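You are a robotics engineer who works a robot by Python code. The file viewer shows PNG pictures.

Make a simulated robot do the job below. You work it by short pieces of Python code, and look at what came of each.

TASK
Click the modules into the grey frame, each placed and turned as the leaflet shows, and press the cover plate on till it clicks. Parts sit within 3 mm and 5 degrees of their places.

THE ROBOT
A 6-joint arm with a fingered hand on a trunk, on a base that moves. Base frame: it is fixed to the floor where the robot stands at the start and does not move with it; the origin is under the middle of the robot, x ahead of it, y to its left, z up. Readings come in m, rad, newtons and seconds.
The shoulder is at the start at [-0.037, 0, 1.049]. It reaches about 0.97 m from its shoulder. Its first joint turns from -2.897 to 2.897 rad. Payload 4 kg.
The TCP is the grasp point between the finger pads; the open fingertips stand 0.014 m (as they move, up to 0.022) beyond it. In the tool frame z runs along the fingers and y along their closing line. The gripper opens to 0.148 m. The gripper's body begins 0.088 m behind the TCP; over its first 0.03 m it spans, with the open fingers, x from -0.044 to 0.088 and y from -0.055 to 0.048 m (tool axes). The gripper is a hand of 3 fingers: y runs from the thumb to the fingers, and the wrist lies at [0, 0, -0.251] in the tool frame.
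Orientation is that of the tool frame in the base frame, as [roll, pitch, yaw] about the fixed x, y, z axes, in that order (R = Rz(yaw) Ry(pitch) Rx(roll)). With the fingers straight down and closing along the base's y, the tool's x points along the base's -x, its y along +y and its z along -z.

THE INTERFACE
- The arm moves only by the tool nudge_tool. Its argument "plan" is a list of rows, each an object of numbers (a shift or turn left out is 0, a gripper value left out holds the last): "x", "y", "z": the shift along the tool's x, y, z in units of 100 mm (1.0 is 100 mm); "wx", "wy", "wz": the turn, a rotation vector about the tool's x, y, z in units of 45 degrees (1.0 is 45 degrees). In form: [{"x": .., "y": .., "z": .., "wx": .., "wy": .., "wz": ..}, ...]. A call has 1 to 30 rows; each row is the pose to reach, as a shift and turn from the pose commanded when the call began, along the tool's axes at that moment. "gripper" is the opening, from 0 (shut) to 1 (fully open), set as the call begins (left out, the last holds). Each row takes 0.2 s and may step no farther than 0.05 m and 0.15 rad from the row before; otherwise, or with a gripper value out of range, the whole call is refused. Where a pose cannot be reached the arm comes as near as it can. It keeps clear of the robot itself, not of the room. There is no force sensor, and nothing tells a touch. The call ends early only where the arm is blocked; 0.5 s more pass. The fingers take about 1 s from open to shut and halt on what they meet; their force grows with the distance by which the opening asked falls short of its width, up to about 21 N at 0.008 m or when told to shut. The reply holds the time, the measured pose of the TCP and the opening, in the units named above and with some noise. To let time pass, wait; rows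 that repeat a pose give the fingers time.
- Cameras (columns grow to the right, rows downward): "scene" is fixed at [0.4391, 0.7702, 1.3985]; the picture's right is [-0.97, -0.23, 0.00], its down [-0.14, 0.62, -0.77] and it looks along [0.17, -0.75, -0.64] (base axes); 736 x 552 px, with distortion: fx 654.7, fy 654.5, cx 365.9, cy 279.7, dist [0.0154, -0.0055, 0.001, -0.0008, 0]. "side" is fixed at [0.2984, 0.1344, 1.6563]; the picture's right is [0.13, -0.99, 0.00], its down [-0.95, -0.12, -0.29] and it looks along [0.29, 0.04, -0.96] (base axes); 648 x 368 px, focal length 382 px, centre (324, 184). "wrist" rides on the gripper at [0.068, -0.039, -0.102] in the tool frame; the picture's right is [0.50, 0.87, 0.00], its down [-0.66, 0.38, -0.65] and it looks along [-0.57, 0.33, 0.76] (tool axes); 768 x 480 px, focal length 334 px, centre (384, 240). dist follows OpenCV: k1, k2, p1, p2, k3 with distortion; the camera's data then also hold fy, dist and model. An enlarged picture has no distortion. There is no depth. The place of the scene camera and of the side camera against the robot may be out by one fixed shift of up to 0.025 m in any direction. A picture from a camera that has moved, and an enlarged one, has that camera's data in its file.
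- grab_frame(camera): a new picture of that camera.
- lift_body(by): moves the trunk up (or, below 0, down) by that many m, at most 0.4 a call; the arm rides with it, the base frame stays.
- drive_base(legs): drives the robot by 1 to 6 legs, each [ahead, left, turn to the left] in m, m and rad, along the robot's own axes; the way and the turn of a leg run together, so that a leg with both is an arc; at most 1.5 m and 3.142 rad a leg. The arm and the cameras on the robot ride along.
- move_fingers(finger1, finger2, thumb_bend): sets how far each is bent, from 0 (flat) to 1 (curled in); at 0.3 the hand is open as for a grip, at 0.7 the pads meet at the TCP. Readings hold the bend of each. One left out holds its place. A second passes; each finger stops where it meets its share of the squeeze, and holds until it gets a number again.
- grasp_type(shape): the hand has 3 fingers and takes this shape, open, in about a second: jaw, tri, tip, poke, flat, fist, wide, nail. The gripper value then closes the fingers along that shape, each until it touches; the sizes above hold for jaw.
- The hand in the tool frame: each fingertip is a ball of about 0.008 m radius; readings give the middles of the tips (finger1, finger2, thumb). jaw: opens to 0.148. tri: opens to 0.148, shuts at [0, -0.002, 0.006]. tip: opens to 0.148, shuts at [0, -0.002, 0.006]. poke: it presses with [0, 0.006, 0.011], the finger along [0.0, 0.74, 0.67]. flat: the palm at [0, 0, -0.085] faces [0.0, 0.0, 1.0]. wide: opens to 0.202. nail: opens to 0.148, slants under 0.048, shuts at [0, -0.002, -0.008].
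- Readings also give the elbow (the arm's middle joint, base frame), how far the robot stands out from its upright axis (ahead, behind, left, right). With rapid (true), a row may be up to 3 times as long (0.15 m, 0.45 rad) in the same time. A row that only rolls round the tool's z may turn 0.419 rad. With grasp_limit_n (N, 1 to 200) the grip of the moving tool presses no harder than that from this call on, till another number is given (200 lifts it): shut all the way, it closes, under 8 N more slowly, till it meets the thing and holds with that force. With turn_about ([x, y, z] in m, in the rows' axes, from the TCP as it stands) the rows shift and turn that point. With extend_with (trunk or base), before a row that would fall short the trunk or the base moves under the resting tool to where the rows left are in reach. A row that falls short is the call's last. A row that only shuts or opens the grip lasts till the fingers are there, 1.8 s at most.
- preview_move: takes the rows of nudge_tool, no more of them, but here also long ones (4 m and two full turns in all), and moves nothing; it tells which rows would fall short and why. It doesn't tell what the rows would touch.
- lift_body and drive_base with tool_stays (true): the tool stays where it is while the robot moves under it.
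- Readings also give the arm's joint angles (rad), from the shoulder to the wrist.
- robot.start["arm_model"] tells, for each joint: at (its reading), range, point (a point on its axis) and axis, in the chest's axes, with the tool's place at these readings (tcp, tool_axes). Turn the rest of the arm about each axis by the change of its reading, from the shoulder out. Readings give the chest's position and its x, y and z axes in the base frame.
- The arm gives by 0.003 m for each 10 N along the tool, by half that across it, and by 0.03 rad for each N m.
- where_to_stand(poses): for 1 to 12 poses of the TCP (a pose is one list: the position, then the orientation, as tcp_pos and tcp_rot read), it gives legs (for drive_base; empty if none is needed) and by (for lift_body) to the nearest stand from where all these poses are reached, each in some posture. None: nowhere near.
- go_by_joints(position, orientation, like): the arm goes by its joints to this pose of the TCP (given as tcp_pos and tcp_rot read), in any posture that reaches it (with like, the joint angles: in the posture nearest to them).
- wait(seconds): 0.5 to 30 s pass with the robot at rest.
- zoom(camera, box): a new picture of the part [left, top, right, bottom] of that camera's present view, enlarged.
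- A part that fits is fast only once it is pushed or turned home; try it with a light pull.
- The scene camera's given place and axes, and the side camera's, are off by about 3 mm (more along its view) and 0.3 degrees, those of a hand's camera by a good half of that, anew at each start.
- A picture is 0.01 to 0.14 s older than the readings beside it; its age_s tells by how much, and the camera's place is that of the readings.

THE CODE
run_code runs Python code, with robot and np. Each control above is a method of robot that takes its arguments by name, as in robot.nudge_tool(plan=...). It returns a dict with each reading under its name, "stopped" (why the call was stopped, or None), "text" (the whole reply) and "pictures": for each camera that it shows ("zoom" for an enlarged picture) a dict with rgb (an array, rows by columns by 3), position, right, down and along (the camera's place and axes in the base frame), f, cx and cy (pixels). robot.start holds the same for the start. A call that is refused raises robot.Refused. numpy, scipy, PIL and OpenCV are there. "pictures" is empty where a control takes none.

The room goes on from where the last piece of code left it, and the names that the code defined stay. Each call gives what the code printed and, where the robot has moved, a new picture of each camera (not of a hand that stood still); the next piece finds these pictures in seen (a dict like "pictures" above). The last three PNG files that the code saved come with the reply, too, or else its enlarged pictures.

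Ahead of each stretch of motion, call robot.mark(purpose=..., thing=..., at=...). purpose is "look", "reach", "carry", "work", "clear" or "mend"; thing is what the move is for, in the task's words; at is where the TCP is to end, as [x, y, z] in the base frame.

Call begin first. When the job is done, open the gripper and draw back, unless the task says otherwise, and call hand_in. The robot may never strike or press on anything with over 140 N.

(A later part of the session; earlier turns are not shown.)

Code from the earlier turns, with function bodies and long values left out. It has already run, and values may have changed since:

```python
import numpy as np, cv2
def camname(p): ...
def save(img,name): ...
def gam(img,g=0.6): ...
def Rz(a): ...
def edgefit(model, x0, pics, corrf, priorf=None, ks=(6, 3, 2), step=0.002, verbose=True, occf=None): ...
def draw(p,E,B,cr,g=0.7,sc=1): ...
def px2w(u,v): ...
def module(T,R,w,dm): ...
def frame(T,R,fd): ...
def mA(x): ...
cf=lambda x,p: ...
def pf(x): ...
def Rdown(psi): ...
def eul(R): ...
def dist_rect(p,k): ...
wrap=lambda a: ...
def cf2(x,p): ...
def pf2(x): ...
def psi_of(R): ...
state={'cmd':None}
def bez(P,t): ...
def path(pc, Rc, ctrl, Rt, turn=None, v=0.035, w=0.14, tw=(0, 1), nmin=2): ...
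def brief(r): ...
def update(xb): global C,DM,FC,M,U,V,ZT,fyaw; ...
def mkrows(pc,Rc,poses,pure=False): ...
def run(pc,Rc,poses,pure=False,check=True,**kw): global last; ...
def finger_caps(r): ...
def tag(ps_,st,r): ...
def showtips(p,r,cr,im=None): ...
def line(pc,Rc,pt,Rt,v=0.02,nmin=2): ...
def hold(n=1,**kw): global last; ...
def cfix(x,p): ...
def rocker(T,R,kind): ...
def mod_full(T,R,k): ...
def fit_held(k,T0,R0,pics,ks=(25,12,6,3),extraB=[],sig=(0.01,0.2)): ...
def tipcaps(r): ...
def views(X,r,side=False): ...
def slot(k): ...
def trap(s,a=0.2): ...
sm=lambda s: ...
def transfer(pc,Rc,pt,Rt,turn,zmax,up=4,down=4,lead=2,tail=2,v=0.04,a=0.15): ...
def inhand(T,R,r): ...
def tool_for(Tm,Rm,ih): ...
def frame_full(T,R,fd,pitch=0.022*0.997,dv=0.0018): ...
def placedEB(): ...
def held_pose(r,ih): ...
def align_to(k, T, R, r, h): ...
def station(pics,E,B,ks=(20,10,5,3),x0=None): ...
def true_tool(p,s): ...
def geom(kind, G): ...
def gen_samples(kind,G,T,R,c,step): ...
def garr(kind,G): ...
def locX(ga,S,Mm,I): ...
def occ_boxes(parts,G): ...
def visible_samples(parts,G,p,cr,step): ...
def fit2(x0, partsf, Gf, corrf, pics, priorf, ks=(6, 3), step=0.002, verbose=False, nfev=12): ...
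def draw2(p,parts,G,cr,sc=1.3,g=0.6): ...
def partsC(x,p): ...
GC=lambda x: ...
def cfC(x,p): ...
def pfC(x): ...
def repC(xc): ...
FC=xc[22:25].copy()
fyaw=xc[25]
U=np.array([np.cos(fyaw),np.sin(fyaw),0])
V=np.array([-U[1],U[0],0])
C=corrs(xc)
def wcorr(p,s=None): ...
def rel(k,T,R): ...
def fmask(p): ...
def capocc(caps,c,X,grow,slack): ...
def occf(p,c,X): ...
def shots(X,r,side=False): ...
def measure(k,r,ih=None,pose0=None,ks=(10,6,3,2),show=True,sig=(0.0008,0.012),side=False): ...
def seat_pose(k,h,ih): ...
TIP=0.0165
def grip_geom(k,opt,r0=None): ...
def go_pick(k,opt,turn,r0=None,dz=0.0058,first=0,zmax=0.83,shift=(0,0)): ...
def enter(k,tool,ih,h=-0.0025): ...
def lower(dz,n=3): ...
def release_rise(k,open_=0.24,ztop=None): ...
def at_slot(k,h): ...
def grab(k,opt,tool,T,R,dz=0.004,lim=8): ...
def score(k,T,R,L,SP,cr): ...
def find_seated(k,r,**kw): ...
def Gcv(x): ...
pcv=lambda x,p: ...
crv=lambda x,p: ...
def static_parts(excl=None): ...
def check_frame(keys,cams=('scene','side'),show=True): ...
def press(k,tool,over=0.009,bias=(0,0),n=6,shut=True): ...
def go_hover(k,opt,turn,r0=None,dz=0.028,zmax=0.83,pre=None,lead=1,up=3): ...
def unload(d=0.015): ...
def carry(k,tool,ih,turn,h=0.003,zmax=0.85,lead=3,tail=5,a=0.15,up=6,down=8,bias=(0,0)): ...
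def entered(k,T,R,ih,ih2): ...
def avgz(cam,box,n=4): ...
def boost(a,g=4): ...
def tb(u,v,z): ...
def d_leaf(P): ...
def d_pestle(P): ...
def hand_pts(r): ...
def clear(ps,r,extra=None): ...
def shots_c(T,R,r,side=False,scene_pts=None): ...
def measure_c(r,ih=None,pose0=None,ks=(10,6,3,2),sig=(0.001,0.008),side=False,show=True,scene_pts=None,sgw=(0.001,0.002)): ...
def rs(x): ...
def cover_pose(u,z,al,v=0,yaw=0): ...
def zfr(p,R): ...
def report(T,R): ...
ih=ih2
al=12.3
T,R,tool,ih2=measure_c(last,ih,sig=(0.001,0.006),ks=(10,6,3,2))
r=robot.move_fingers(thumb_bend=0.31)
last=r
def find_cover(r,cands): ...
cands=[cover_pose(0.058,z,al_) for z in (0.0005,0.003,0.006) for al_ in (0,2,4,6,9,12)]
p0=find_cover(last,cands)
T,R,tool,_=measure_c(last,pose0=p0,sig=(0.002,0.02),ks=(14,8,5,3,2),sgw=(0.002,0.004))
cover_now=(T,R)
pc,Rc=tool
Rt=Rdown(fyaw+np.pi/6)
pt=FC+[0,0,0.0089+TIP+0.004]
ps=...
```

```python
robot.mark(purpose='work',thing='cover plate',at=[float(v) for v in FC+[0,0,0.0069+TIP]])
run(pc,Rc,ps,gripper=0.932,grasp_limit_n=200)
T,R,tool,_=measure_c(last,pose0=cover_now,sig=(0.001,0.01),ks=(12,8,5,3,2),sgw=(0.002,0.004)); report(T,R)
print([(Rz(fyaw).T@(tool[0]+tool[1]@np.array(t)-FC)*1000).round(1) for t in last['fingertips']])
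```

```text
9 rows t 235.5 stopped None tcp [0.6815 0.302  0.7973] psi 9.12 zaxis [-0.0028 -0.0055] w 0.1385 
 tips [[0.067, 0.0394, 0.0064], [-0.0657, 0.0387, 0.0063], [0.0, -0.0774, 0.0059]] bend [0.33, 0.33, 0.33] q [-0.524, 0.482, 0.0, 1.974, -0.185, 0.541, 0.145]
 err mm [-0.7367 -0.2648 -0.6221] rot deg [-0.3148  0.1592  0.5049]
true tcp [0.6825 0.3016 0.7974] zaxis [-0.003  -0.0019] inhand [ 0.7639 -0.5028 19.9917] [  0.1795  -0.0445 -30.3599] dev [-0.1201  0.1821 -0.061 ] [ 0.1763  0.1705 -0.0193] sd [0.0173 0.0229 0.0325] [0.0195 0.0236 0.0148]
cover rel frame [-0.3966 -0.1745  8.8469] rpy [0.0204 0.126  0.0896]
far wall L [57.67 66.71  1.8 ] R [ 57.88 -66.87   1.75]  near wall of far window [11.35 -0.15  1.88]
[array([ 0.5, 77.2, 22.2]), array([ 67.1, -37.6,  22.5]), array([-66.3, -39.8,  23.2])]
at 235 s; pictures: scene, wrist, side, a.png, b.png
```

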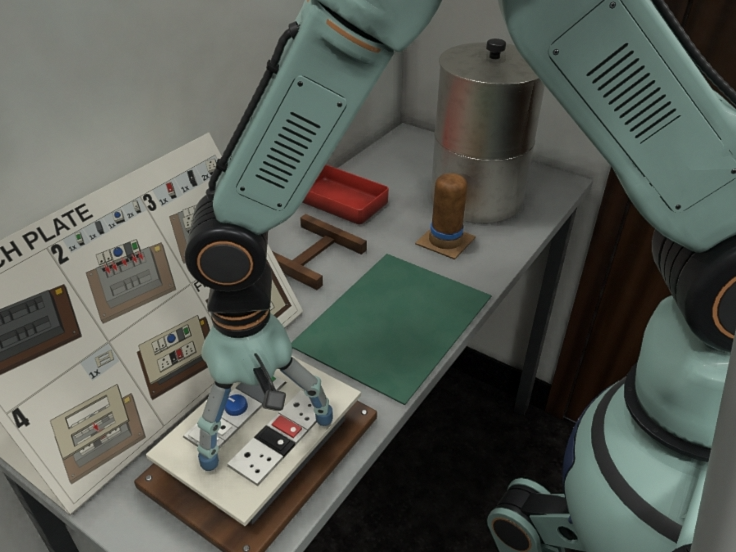

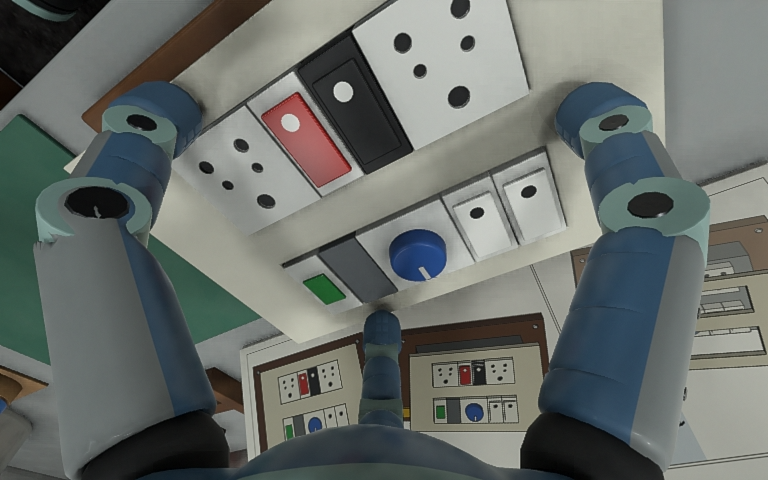

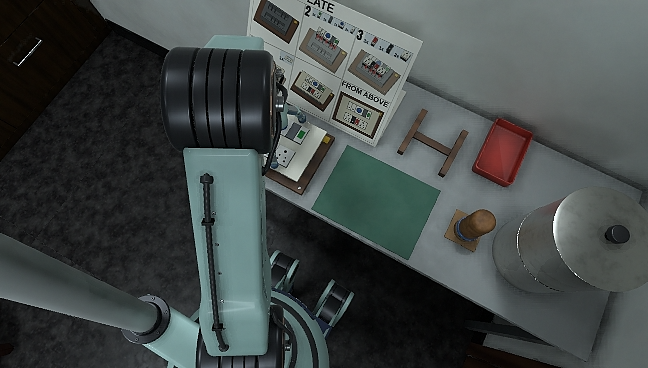

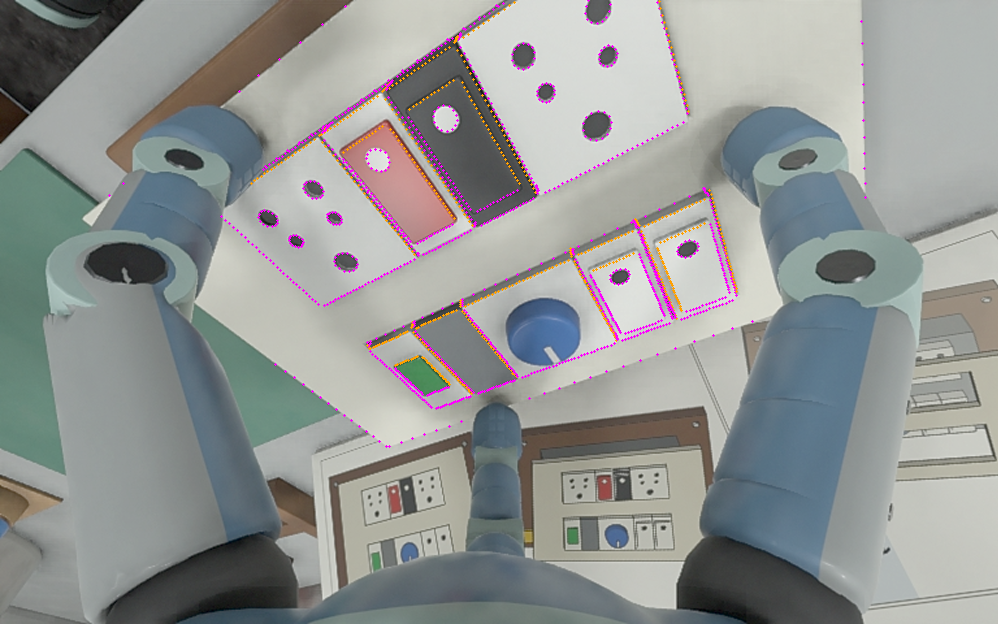

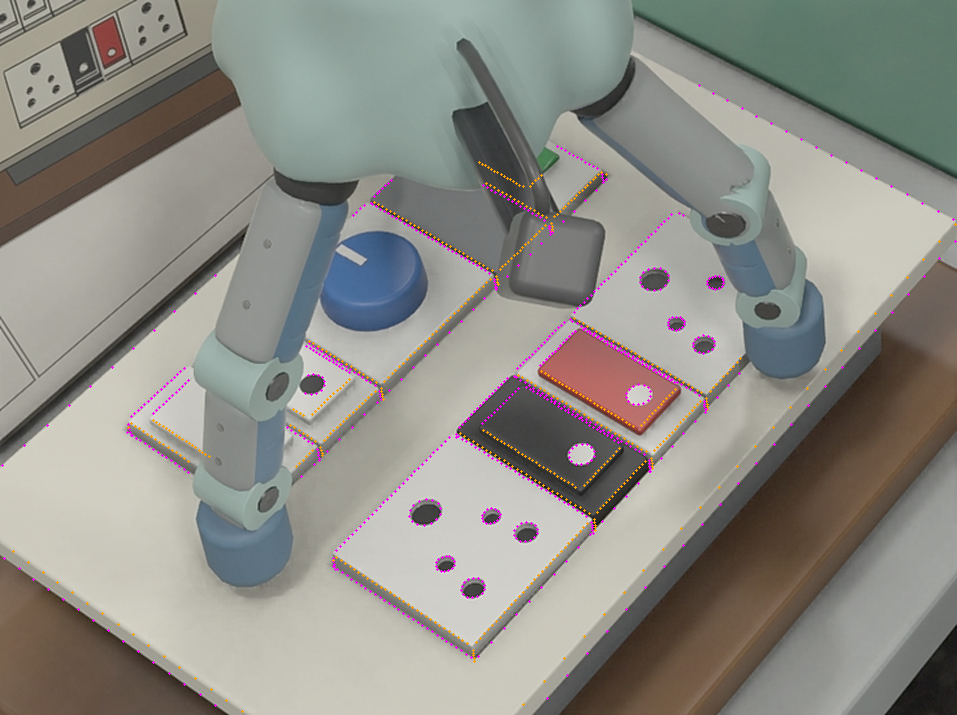

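```python
cover_now=(T,R); state['cmd']=tool; z0=tool[0][2]
lower(0.0175,7)
T,R,tool,_=measure_c(last,pose0=(T-[0,0,0.001],R),sig=(0.001,0.01),ks=(12,8,5,3,2),sgw=(0.002,0.004)); report(T,R)
print('sank',(z0-tool[0][2])*1000,[(Rz(fyaw).T@(tool[0]+tool[1]@np.array(t)-FC)*1000).round(1) for t in last['fingertips']])
```

```text
7 rows t 237.0 stopped None tcp [0.6815 0.3019 0.7911] psi 9.12 zaxis [-0.0007  0.0009] w 0.1375 
 tips [[0.0667, 0.039, 0.005], [-0.0673, 0.039, 0.0052], [-0.0003, -0.0786, 0.0063]] bend [0.33, 0.33, 0.32] q [-0.52, 0.499, 0.0, 1.969, -0.176, 0.525, 0.134]
 err mm [-0.9808  0.291  11.24  ] rot deg [ 0.1582 -0.13    0.0556]
true tcp [0.683  0.302  0.7907] zaxis [-0.003   0.0048] inhand [ 0.4367 -0.7337 14.4965] [ -0.2164  -0.0783 -30.4272] dev [ 0.3091  0.161  -0.1634] [-0.0114  0.0085 -0.0078] sd [0.0173 0.0227 0.0316] [0.019  0.0239 0.0145]
cover rel frame [-0.1675  0.0881  7.6835] rpy [0.0067 0.1298 0.0818]
far wall L [57.91 66.97  0.62] R [ 58.1  -66.62   0.6 ]  near wall of far window [11.58  0.11  0.71]
sank 6.661998370745326 [array([ 0.5, 77.3, 17.4]), array([ 68.5, -38.1,  16.5]), array([-66.8, -40.1,  16. ])]
at 237 s; pictures: scene, wrist, side, a.png, b.png
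```

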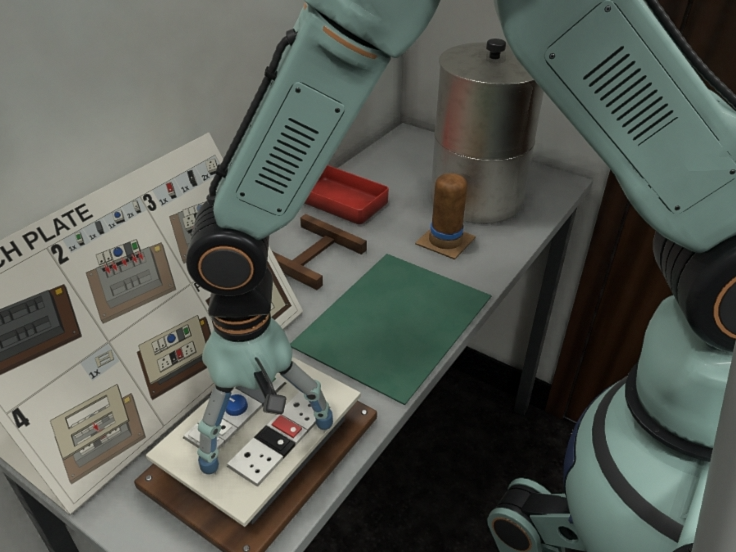

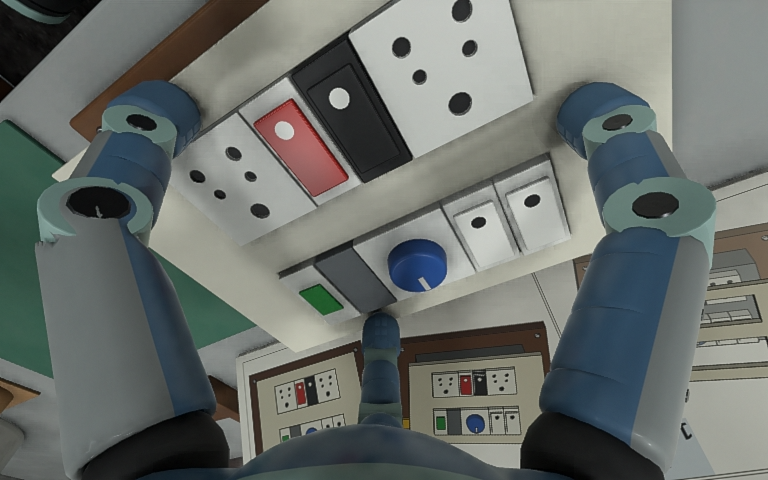

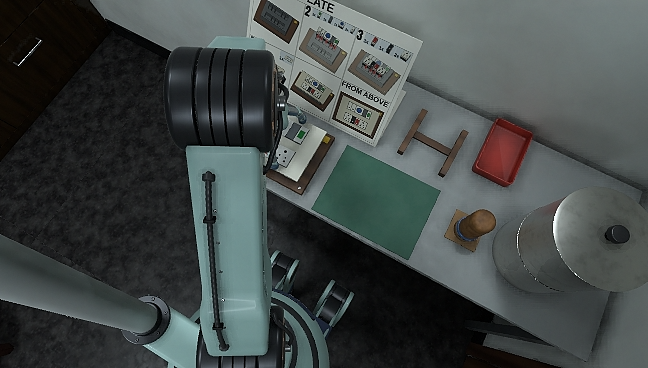

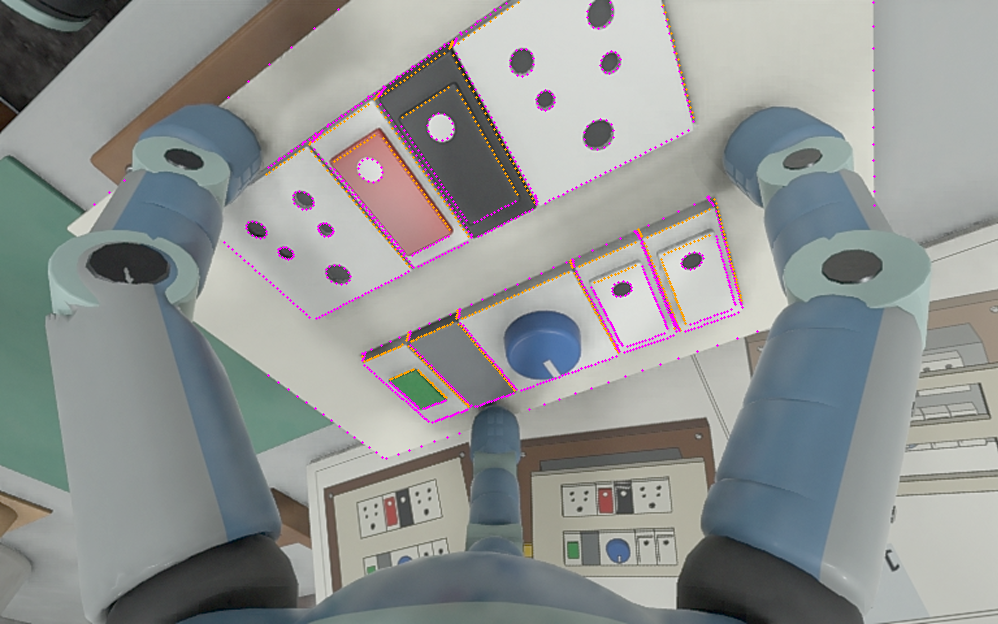

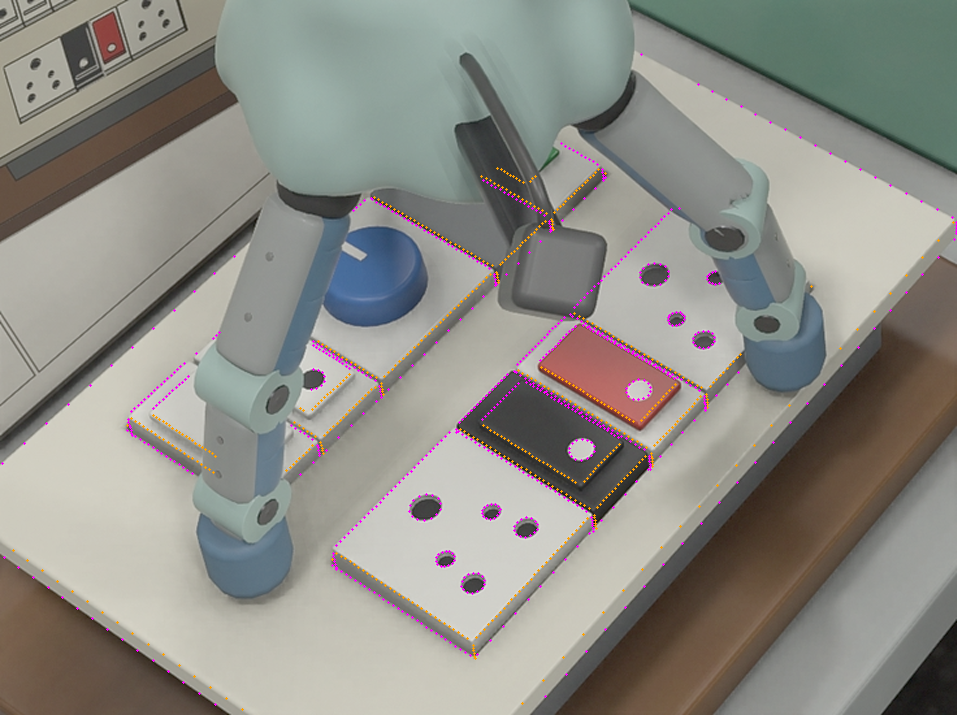

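```python
cover_now=(T,R); z1=tool[0][2]
lower(0.0045,2)
T,R,tool,_=measure_c(last,pose0=cover_now,sig=(0.001,0.01),ks=(8,5,3,2),sgw=(0.002,0.004),show=False); report(T,R)
print('sank',(z1-tool[0][2])*1000)
```

```text
2 rows t 237.7 stopped None tcp [0.6815 0.3018 0.7912] psi 9.12 zaxis [-0.0007  0.0009] w 0.1379 
 tips [[0.0673, 0.0383, 0.0063], [-0.0664, 0.0394, 0.0056], [-0.0003, -0.0786, 0.0063]] bend [0.33, 0.33, 0.32] q [-0.52, 0.499, 0.0, 1.969, -0.18, 0.525, 0.136]
 err mm [-0.9808  0.191  15.84  ] rot deg [ 0.1582 -0.13    0.0556]
true tcp [0.683  0.302  0.7908] zaxis [-0.0005  0.0035] inhand [ 0.4929 -0.8685 14.623 ] [ -0.1512   0.0875 -30.4175] dev [-0.0082  0.0159  0.0123] [ 0.0088  0.0102 -0.005 ] sd [0.0176 0.0229 0.032 ] [0.0191 0.0243 0.0146]
cover rel frame [-0.181   0.0999  7.6958] rpy [0.0111 0.1426 0.0768]
far wall L [57.9  66.97  0.62] R [ 58.08 -66.61   0.59]  near wall of far window [11.56  0.12  0.72]
sank -0.14120924745553154
at 238 s; pictures: scene, wrist, side, 1141_zoom.png, 1142_zoom.png, 1143_zoom.png
```

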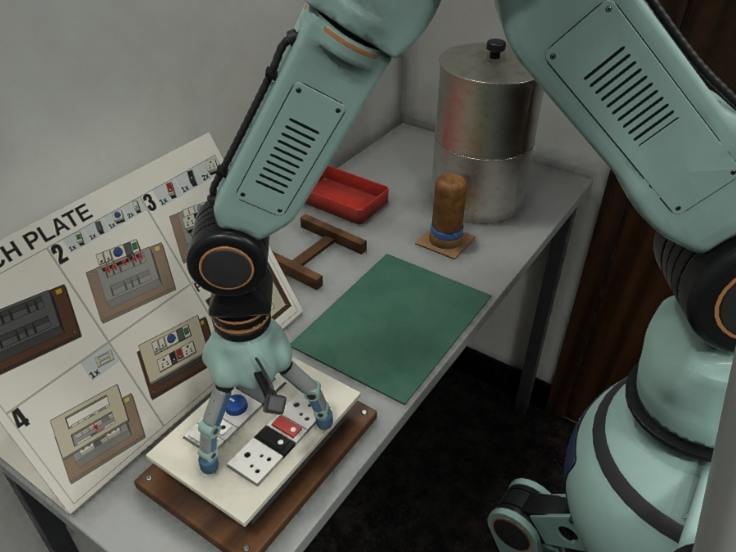

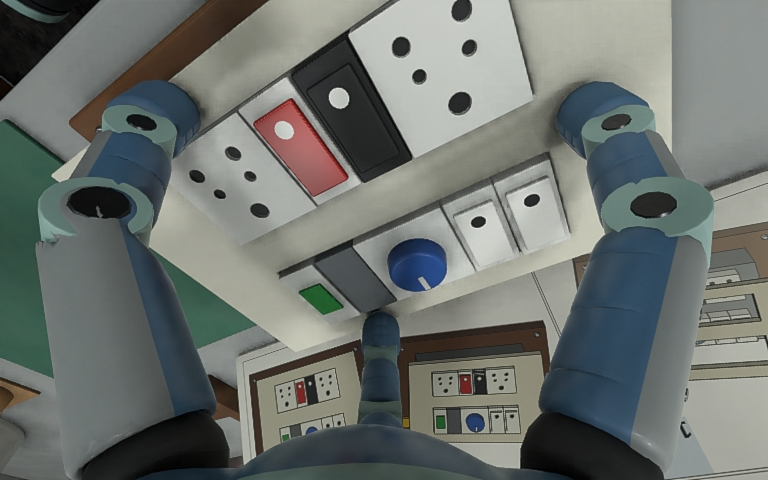

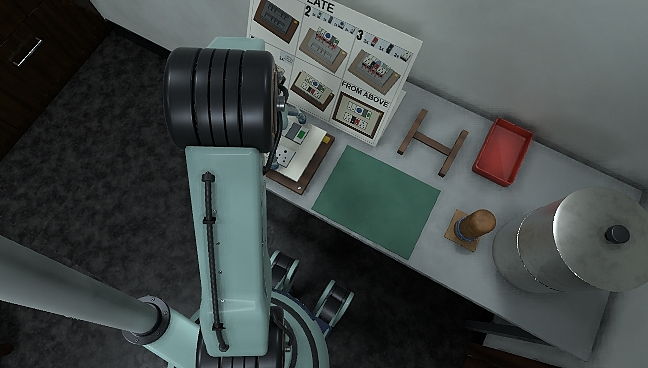

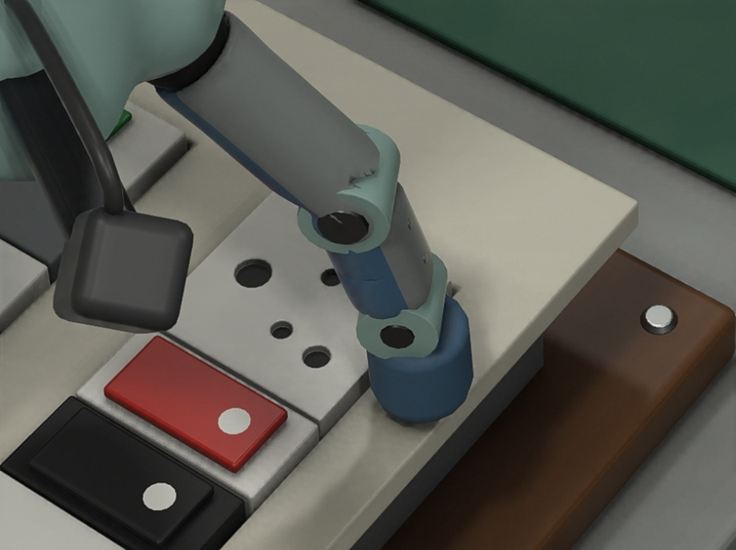

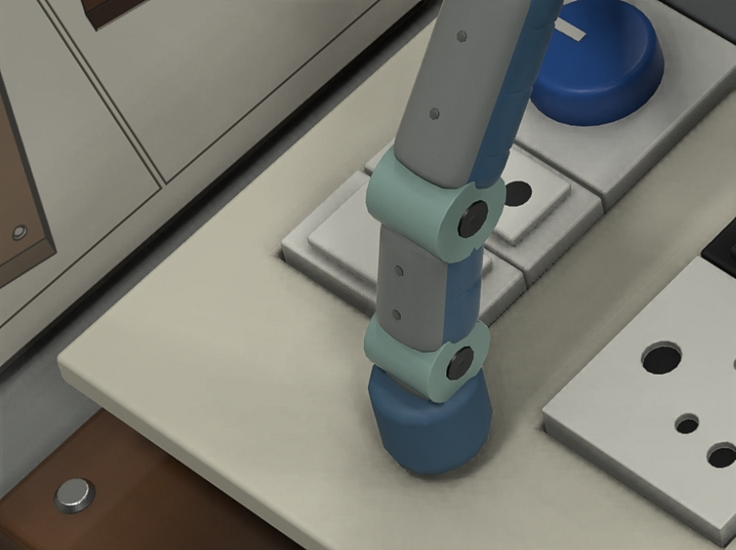

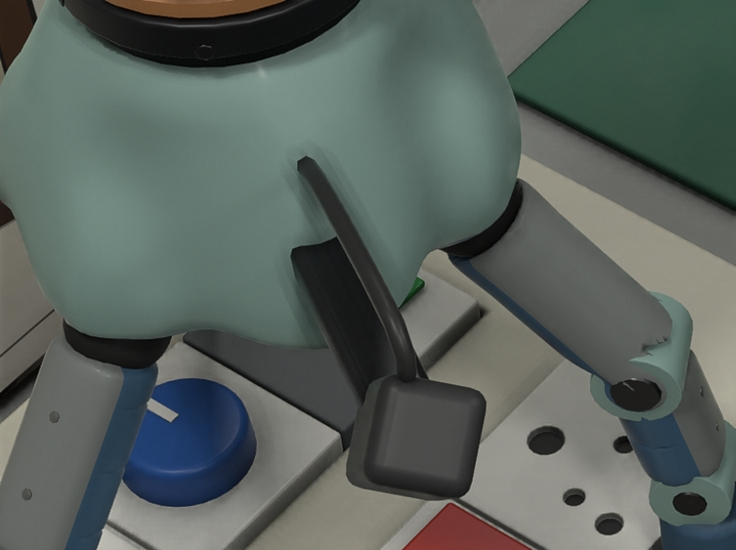

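```python
cover_now=(T,R); pc,Rc=state['cmd']; Rt=Rdown(fyaw+np.pi/6)
pt=FC+0.017*V+[0,0,0.0077+TIP+0.010]
robot.mark(purpose='work',thing='cover plate',at=[float(v) for v in FC+0.017*V+[0,0,0.001]])
run(pc,Rc,[(pc+[0,0,0.012],Rc),(pc+[0,0,0.022],Rc),(pt-0.008*V,Rt),(pt,Rt)])
r=robot.grasp_type(shape='wide'); last=r; brief(r)
T,R,tool,_=measure_c(last,pose0=cover_now,sig=(0.001,0.01),ks=(8,5,3,2),sgw=(0.002,0.004)); report(T,R)
print([(Rz(fyaw).T@(tool[0]+tool[1]@np.array(t)-FC)*1000).round(1) for t in last['fingertips']])
```

```text
4 rows t 239.1 stopped None tcp [0.6857 0.3197 0.8035] psi 8.61 zaxis [0.0033 0.0025] w 0.1364 
 tips [[0.0665, 0.0385, 0.0055], [-0.0655, 0.0376, 0.0064], [0.0007, -0.0757, 0.0063]] bend [0.33, 0.33, 0.34] q [-0.557, 0.483, 0.0, 1.951, -0.18, 0.559, 0.18]
 err mm [-2.7351  1.6055  0.7779] rot deg [ 0.1441 -0.1864 -0.0105]
t 240.0 stopped None tcp [0.6854 0.3196 0.8035] psi 8.61 zaxis [0.0033 0.0025] w 0.202 
 tips [[0.0958, 0.0552, -0.0127], [-0.0957, 0.0549, -0.0115], [0.0, -0.1077, -0.0115]] bend [0.04, 0.04, 0.0] q [-0.557, 0.483, 0.0, 1.951, -0.18, 0.559, 0.18]
true tcp [0.6873 0.3189 0.8025] zaxis [0.0024 0.0031] inhand [-15.7239  -7.6226  26.2958] [ -0.1689   0.2117 -29.8642] dev [ 0.0533 -0.094  -0.0316] [-0.0302 -0.0421  0.0358] sd [0.0162 0.0237 0.034 ] [0.0187 0.0247 0.0133]
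cover rel frame [-0.0971  0.0319  7.6642] rpy [-0.0017  0.0923  0.1125]
far wall L [57.95 66.94  0.63] R [ 58.21 -66.65   0.63]  near wall of far window [11.65  0.05  0.7 ]
[array([ -1.4, 127.9,  47.1]), array([ 94. , -38.1,  45.4]), array([-94.7, -36.5,  45.2])]
at 240 s; pictures: scene, wrist, side, a.png, b.png
```

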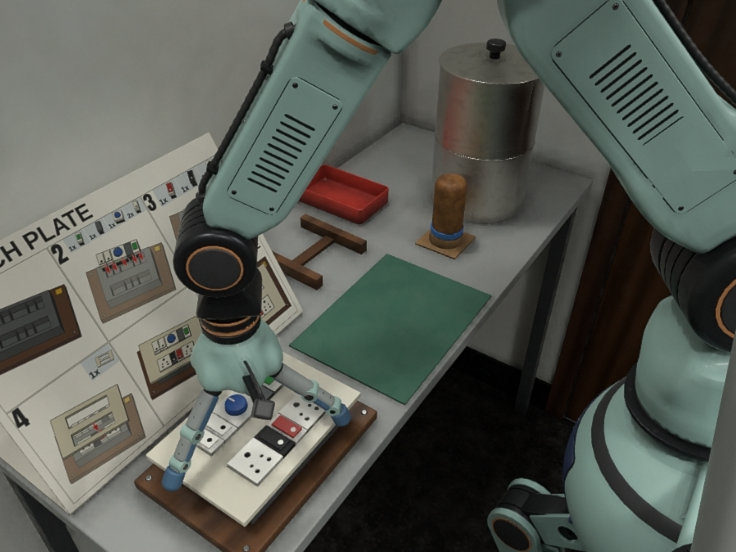

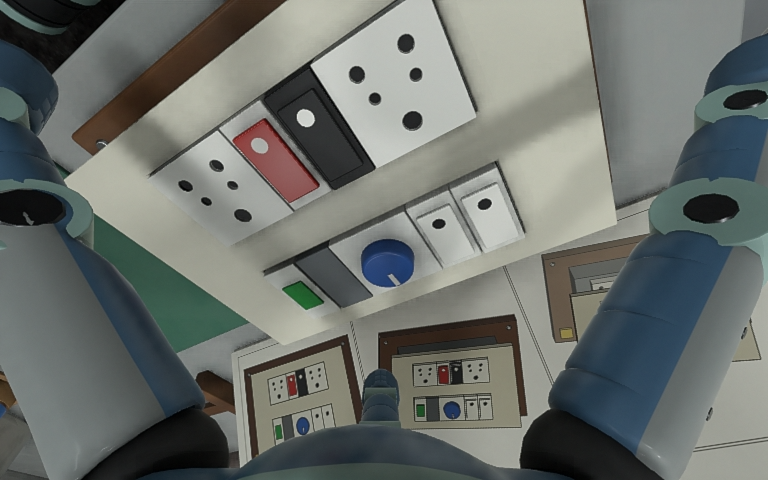

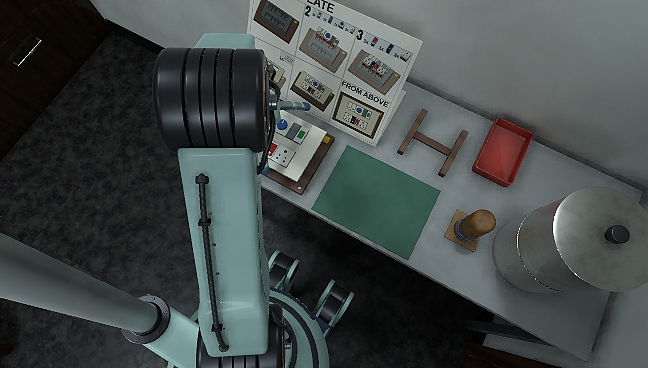

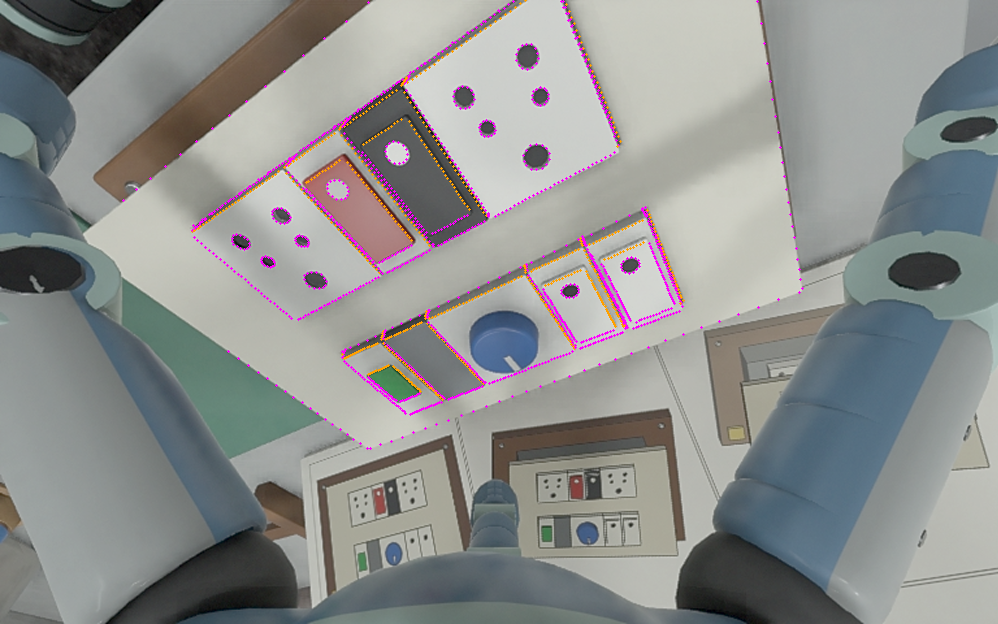

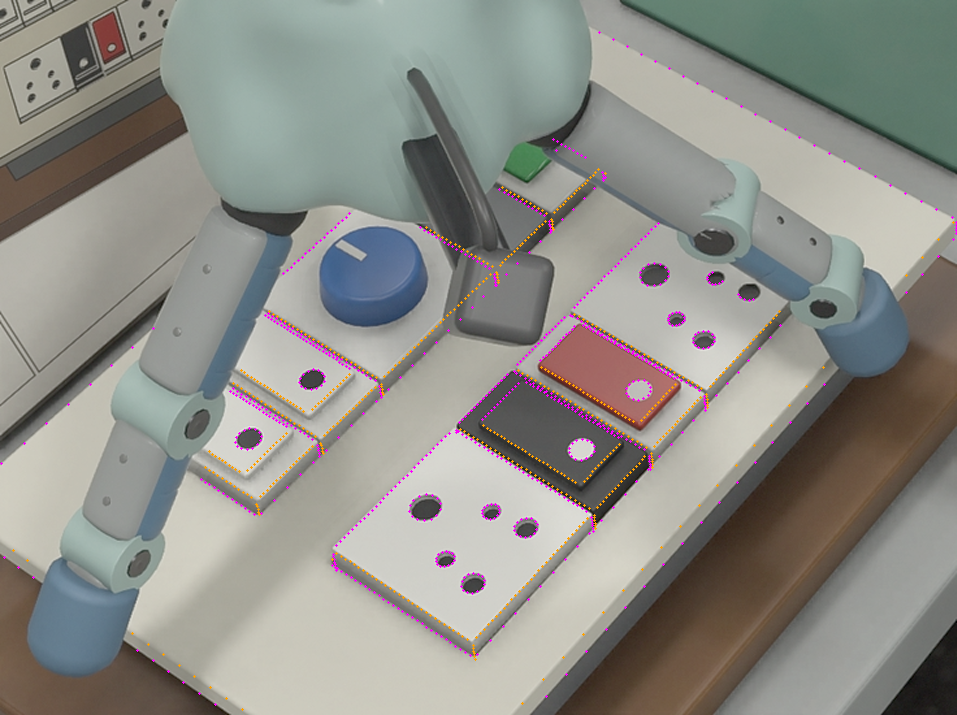

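```python
cover_now=(T,R); pc,Rc=tool
pt=np.r_[(FC+0.019*V)[:2],pc[2]-0.032]
run(pc,Rc,[(np.r_[pt[:2],pc[2]+(pt[2]-pc[2])*s],Rt) for s in (0.15,0.5,0.85,1)],gripper=0.93)
T,R,tool,_=measure_c(last,pose0=cover_now,sig=(0.001,0.01),ks=(8,5,3,2),sgw=(0.002,0.004)); report(T,R)
print([(Rz(fyaw).T@(tool[0]+tool[1]@np.array(t)-FC)*1000).round(1) for t in last['fingertips']])
```

```text
4 rows t 241.3 stopped None tcp [0.6868 0.3195 0.7706] psi 8.61 zaxis [0.0033 0.0025] w 0.1874 
 tips [[0.0883, 0.0512, -0.0062], [-0.0892, 0.0511, -0.0066], [0.0006, -0.1015, -0.0078]] bend [0.13, 0.12, 0.08] q [-0.548, 0.553, 0.0, 1.946, -0.197, 0.494, 0.194]
 err mm [-2.3643 -0.4568  0.0546] rot deg [ 0.1441 -0.1864 -0.0105]
true tcp [0.6884 0.3184 0.771 ] zaxis [0.0009 0.0028] inhand [-15.0249  -8.584   -5.1904] [ -0.175    0.1065 -29.846 ] dev [ 0.0136 -0.0427 -0.0917] [-0.0344 -0.0146 -0.0074] sd [0.0155 0.0199 0.03  ] [0.0179 0.0247 0.0143]
cover rel frame [-0.0688 -0.003   7.5726] rpy [-0.0284  0.0662  0.1051]
far wall L [57.99 66.89  0.53] R [ 58.24 -66.69   0.6 ]  near wall of far window [11.68  0.02  0.62]
[array([  0.1, 119.4,   8.9]), array([ 88.7, -34.5,   8.9]), array([-88.4, -32.9,  10.1])]
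at 241 s; pictures: scene, wrist, side, a.png, b.png
```

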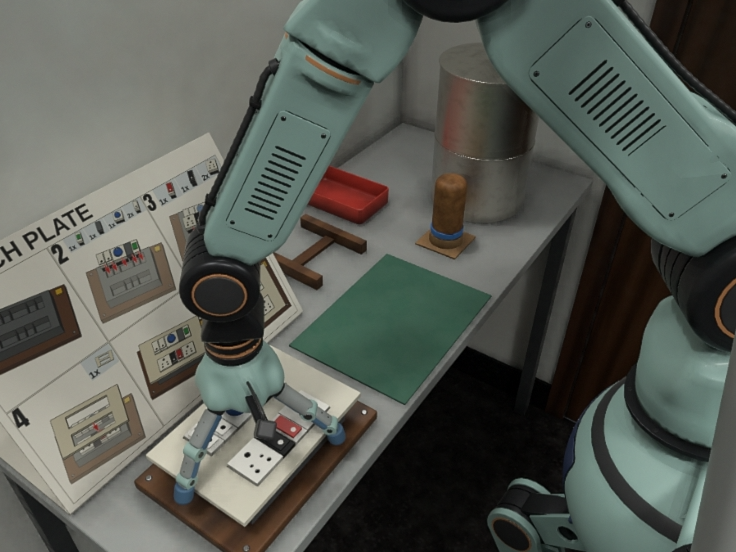

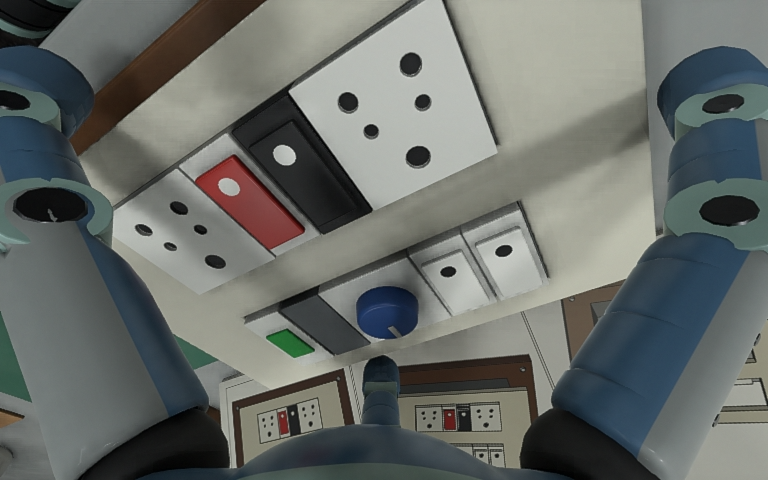

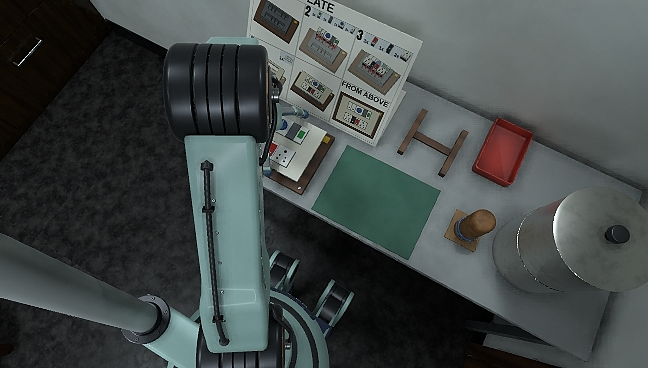

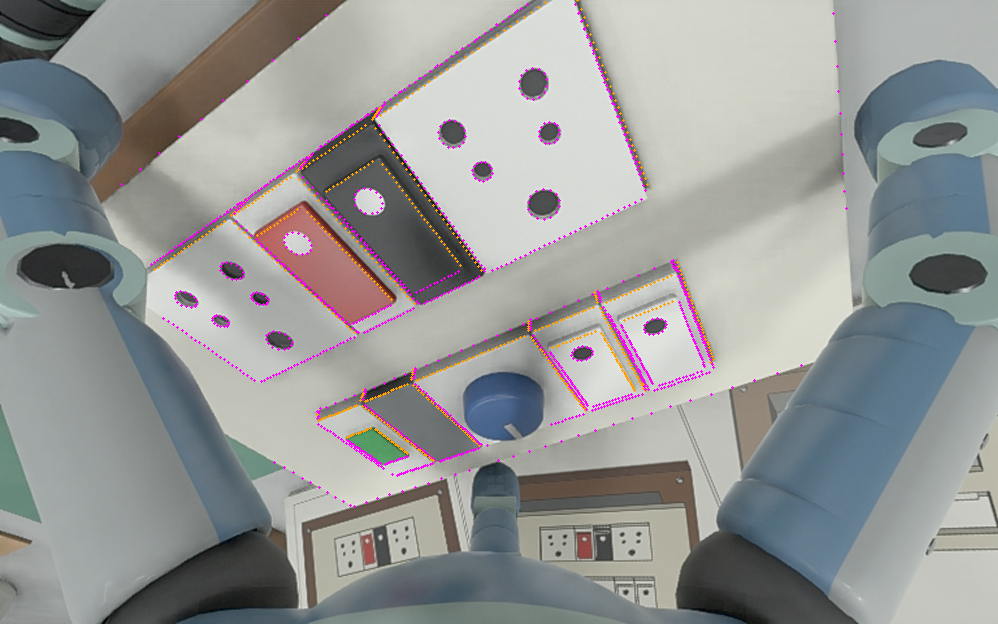

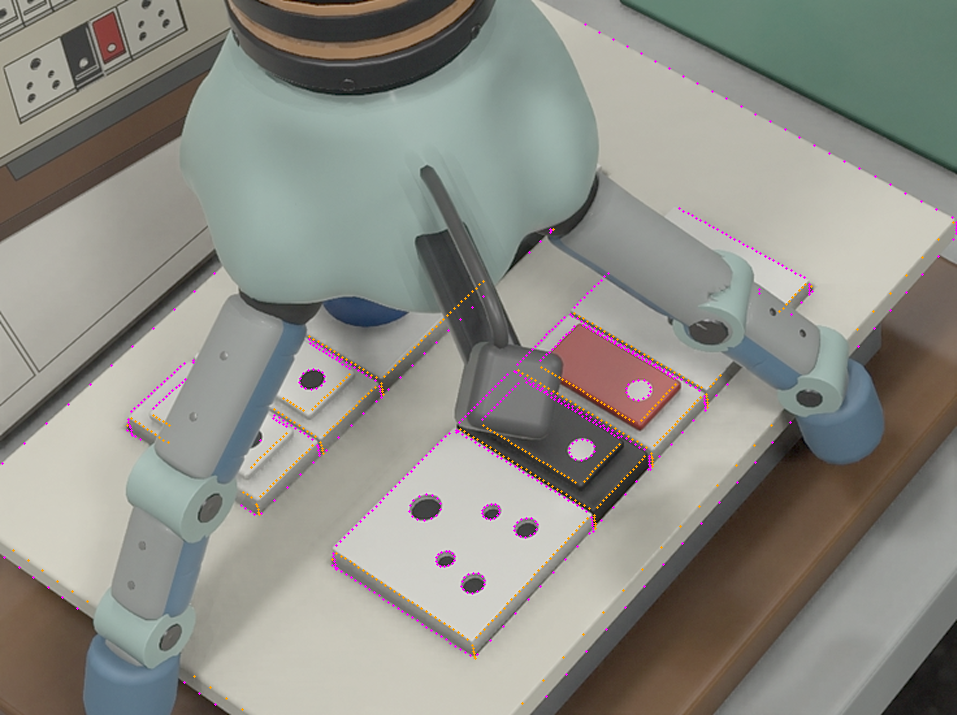

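```python
state['cmd']=tool
lower(0.002,1)
hold(gripper=0.0,grasp_limit_n=8)
T,R,tool1,_=measure_c(last,pose0=cover_now,sig=(0.001,0.01),ks=(8,5,3,2),sgw=(0.002,0.004),show=False)
tp=[(Rz(fyaw).T@(tool1[0]+tool1[1]@np.array(t)-FC)*1000).round(1) for t in last['fingertips']]; print(tp)
if all(0.5<t[2]<8.5 for t in tp):
    state['cmd']=tool1; lower(-0.002,2)
    T,R,tool,_=measure_c(last,pose0=cover_now,sig=(0.001,0.01),ks=(8,5,3,2),sgw=(0.002,0.004)); report(T,R)
    print('hand rose',(tool[0][2]-tool1[0][2])*1000,[(Rz(fyaw).T@(tool[0]+tool[1]@np.array(t)-FC)*1000).round(1) for t in last['fingertips']])
```

```text
1 rows t 241.8 stopped None tcp [0.6868 0.3191 0.768 ] psi 8.61 zaxis [0.0013 0.0022] w 0.1874 
 tips [[0.0883, 0.0512, -0.0062], [-0.0892, 0.0511, -0.0066], [0.0006, -0.1015, -0.0078]] bend [0.13, 0.12, 0.08] q [-0.548, 0.559, 0.0, 1.944, -0.199, 0.49, 0.195]
 err mm [-1.6261  0.6627 -0.9544] rot deg [-0.031  -0.0214  0.0385]
t 243.3 stopped None tcp [0.6858 0.3176 0.7696] psi 8.55 zaxis [0.0052 0.0028] w 0.179 
 tips [[0.0841, 0.0487, -0.0041], [-0.0821, 0.0481, -0.0033], [-0.0009, -0.094, -0.0019]] bend [0.18, 0.19, 0.15] q [-0.548, 0.555, 0.0, 1.946, -0.199, 0.489, 0.197]
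true tcp [0.6889 0.319  0.7695] zaxis [0.0039 0.0036] inhand [-15.7684  -8.9821  -6.3846] [ -0.2948   0.2357 -29.8117] dev [ 0.1326 -0.2656 -0.3562] [-0.0869 -0.0449 -0.0069] sd [0.0208 0.0238 0.0358] [0.0191 0.026  0.0155]
cover rel frame [ 0.1232 -0.1671  7.308 ] rpy [-0.0664  0.019   0.1055]
[array([  0.3, 115.2,   5.6]), array([ 82.7, -29.2,   4.3]), array([-81. , -29.7,   2.5])]
2 rows t 243.9 stopped None tcp [0.686  0.3179 0.7701] psi 8.43 zaxis [0.0071 0.0041] w 0.1784 
 tips [[0.084, 0.0473, -0.0026], [-0.0821, 0.0481, -0.0033], [-0.0009, -0.094, -0.0019]] bend [0.18, 0.19, 0.15] q [-0.548, 0.555, 0.0, 1.946, -0.195, 0.489, 0.192]
 err mm [-2.8578 -1.114  -1.4327] rot deg [ 0.0255 -0.1826 -0.1005]
true tcp [0.6891 0.3192 0.7698] zaxis [0.0048 0.0053] inhand [-15.8921  -9.2492  -6.1624] [ -0.3852   0.2725 -29.7742] dev [ 0.1012 -0.2213 -0.308 ] [-0.078  -0.0533 -0.007 ] sd [0.0185 0.023  0.034 ] [0.0186 0.0243 0.0152]
cover rel frame [ 0.0778 -0.1373  7.3562] rpy [-0.0551  0.0143  0.1055]
far wall L [58.14 66.76  0.33] R [ 58.39 -66.83   0.46]  near wall of far window [11.84 -0.12  0.41]
hand rose 0.30643571573774064 [array([ -0.6, 114.7,   4.6]), array([ 82.8, -29. ,   4.5]), array([-80.9, -29.3,   2.7])]
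at 244 s; pictures: scene, wrist, side, a.png, b.png
```

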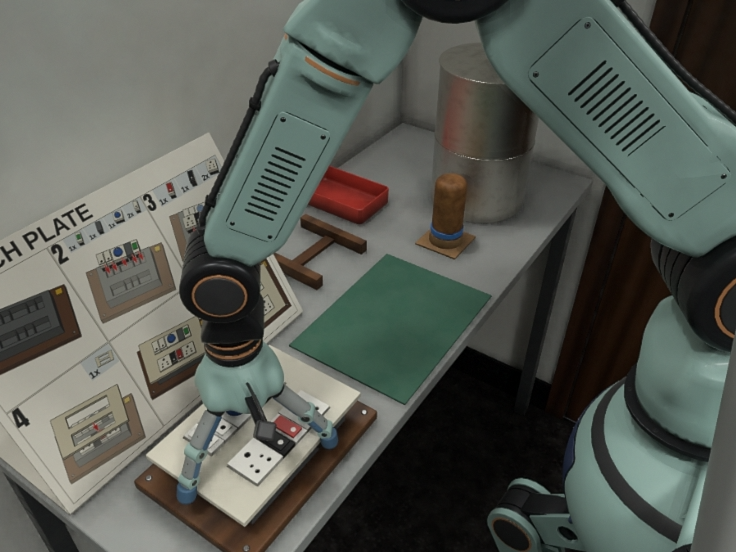

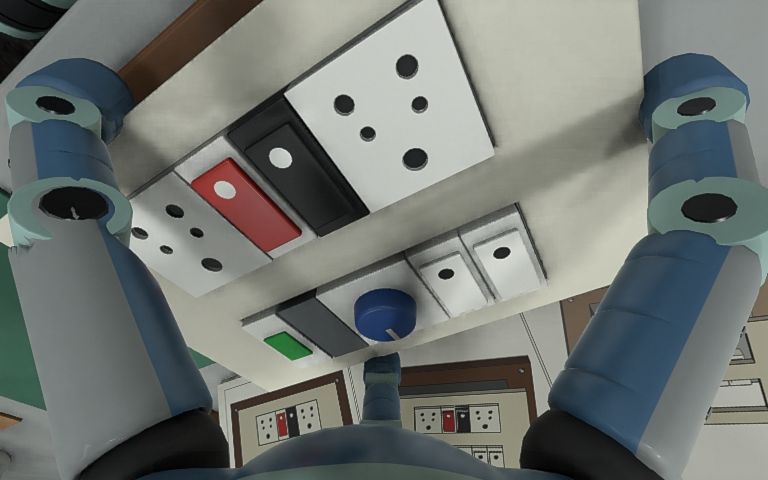

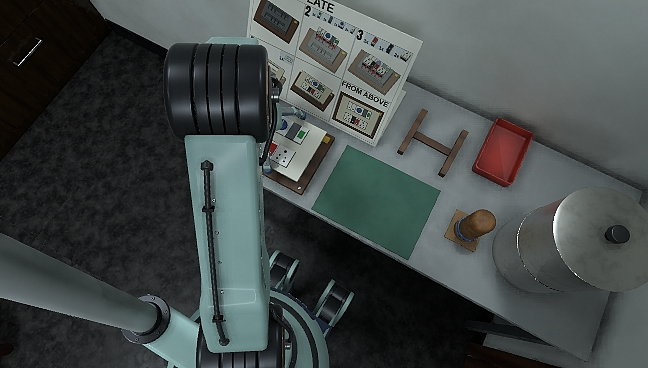

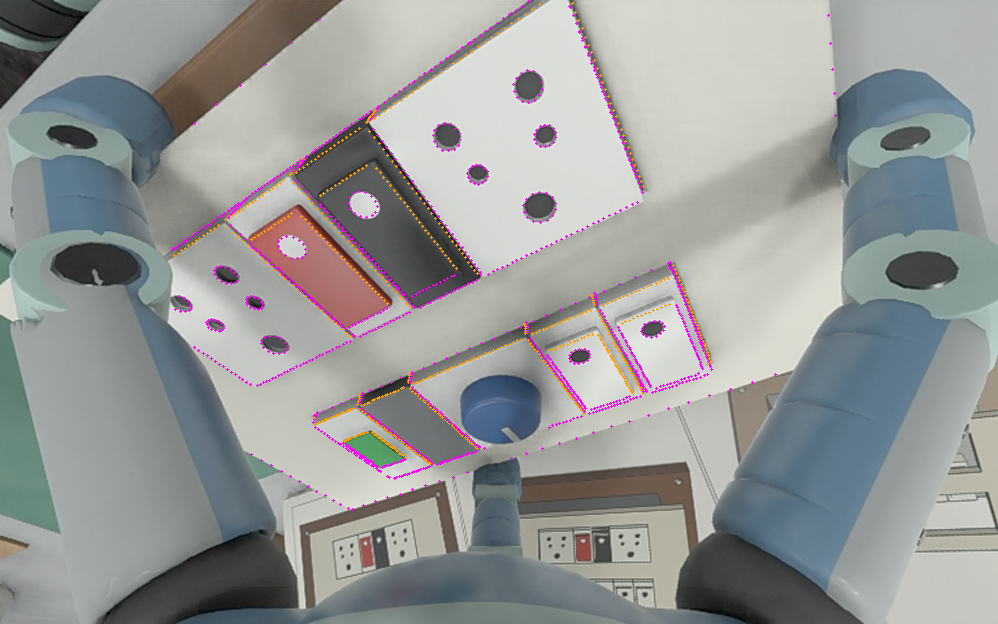

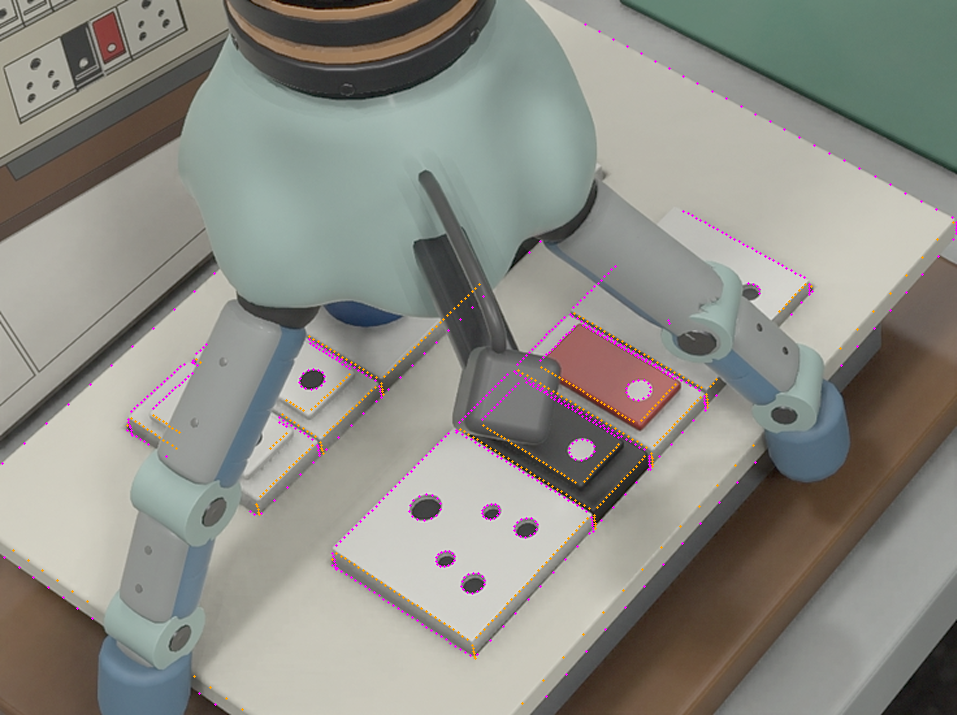

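```python
lower(-0.0015,2)
T,R,tool,_=measure_c(last,pose0=cover_now,sig=(0.001,0.01),ks=(8,5,3,2),sgw=(0.002,0.004),show=False); report(T,R)
print('hand rose',(tool[0][2]-tool1[0][2])*1000,[(Rz(fyaw).T@(tool[0]+tool[1]@np.array(t)-FC)*1000).round(1) for t in last['fingertips']])
save(gam(state['L'][4]['rgb'],0.7),'a')
```

```text
2 rows t 244.4 stopped None tcp [0.688  0.3197 0.7697] psi 8.55 zaxis [0.0068 0.0061] w 0.1783 
 tips [[0.084, 0.0473, -0.0026], [-0.0821, 0.0481, -0.0033], [-0.0009, -0.094, -0.0019]] bend [0.18, 0.19, 0.15] q [-0.548, 0.553, 0.0, 1.946, -0.194, 0.489, 0.192]
 err mm [-0.8578  0.686  -3.3327] rot deg [ 0.139  -0.1655  0.0139]
true tcp [0.6892 0.3195 0.7703] zaxis [0.0051 0.0059] inhand [-16.0884  -9.4198  -5.7262] [ -0.4282   0.2878 -29.8208] dev [ 0.0918 -0.2101 -0.3026] [-0.0822 -0.0499 -0.0055] sd [0.0172 0.0221 0.0329] [0.0184 0.0253 0.0151]
cover rel frame [ 0.065  -0.1303  7.3617] rpy [-0.0602  0.016   0.1069]
far wall L [58.13 66.76  0.33] R [ 58.38 -66.82   0.47]  near wall of far window [11.82 -0.12  0.41]
hand rose 0.762862977554124 [array([ -0.7, 114.9,   5.1]), array([ 82.9, -28.6,   4.9]), array([-80.8, -29.1,   3.1])]
at 244 s; pictures: scene, wrist, side, a.png
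```

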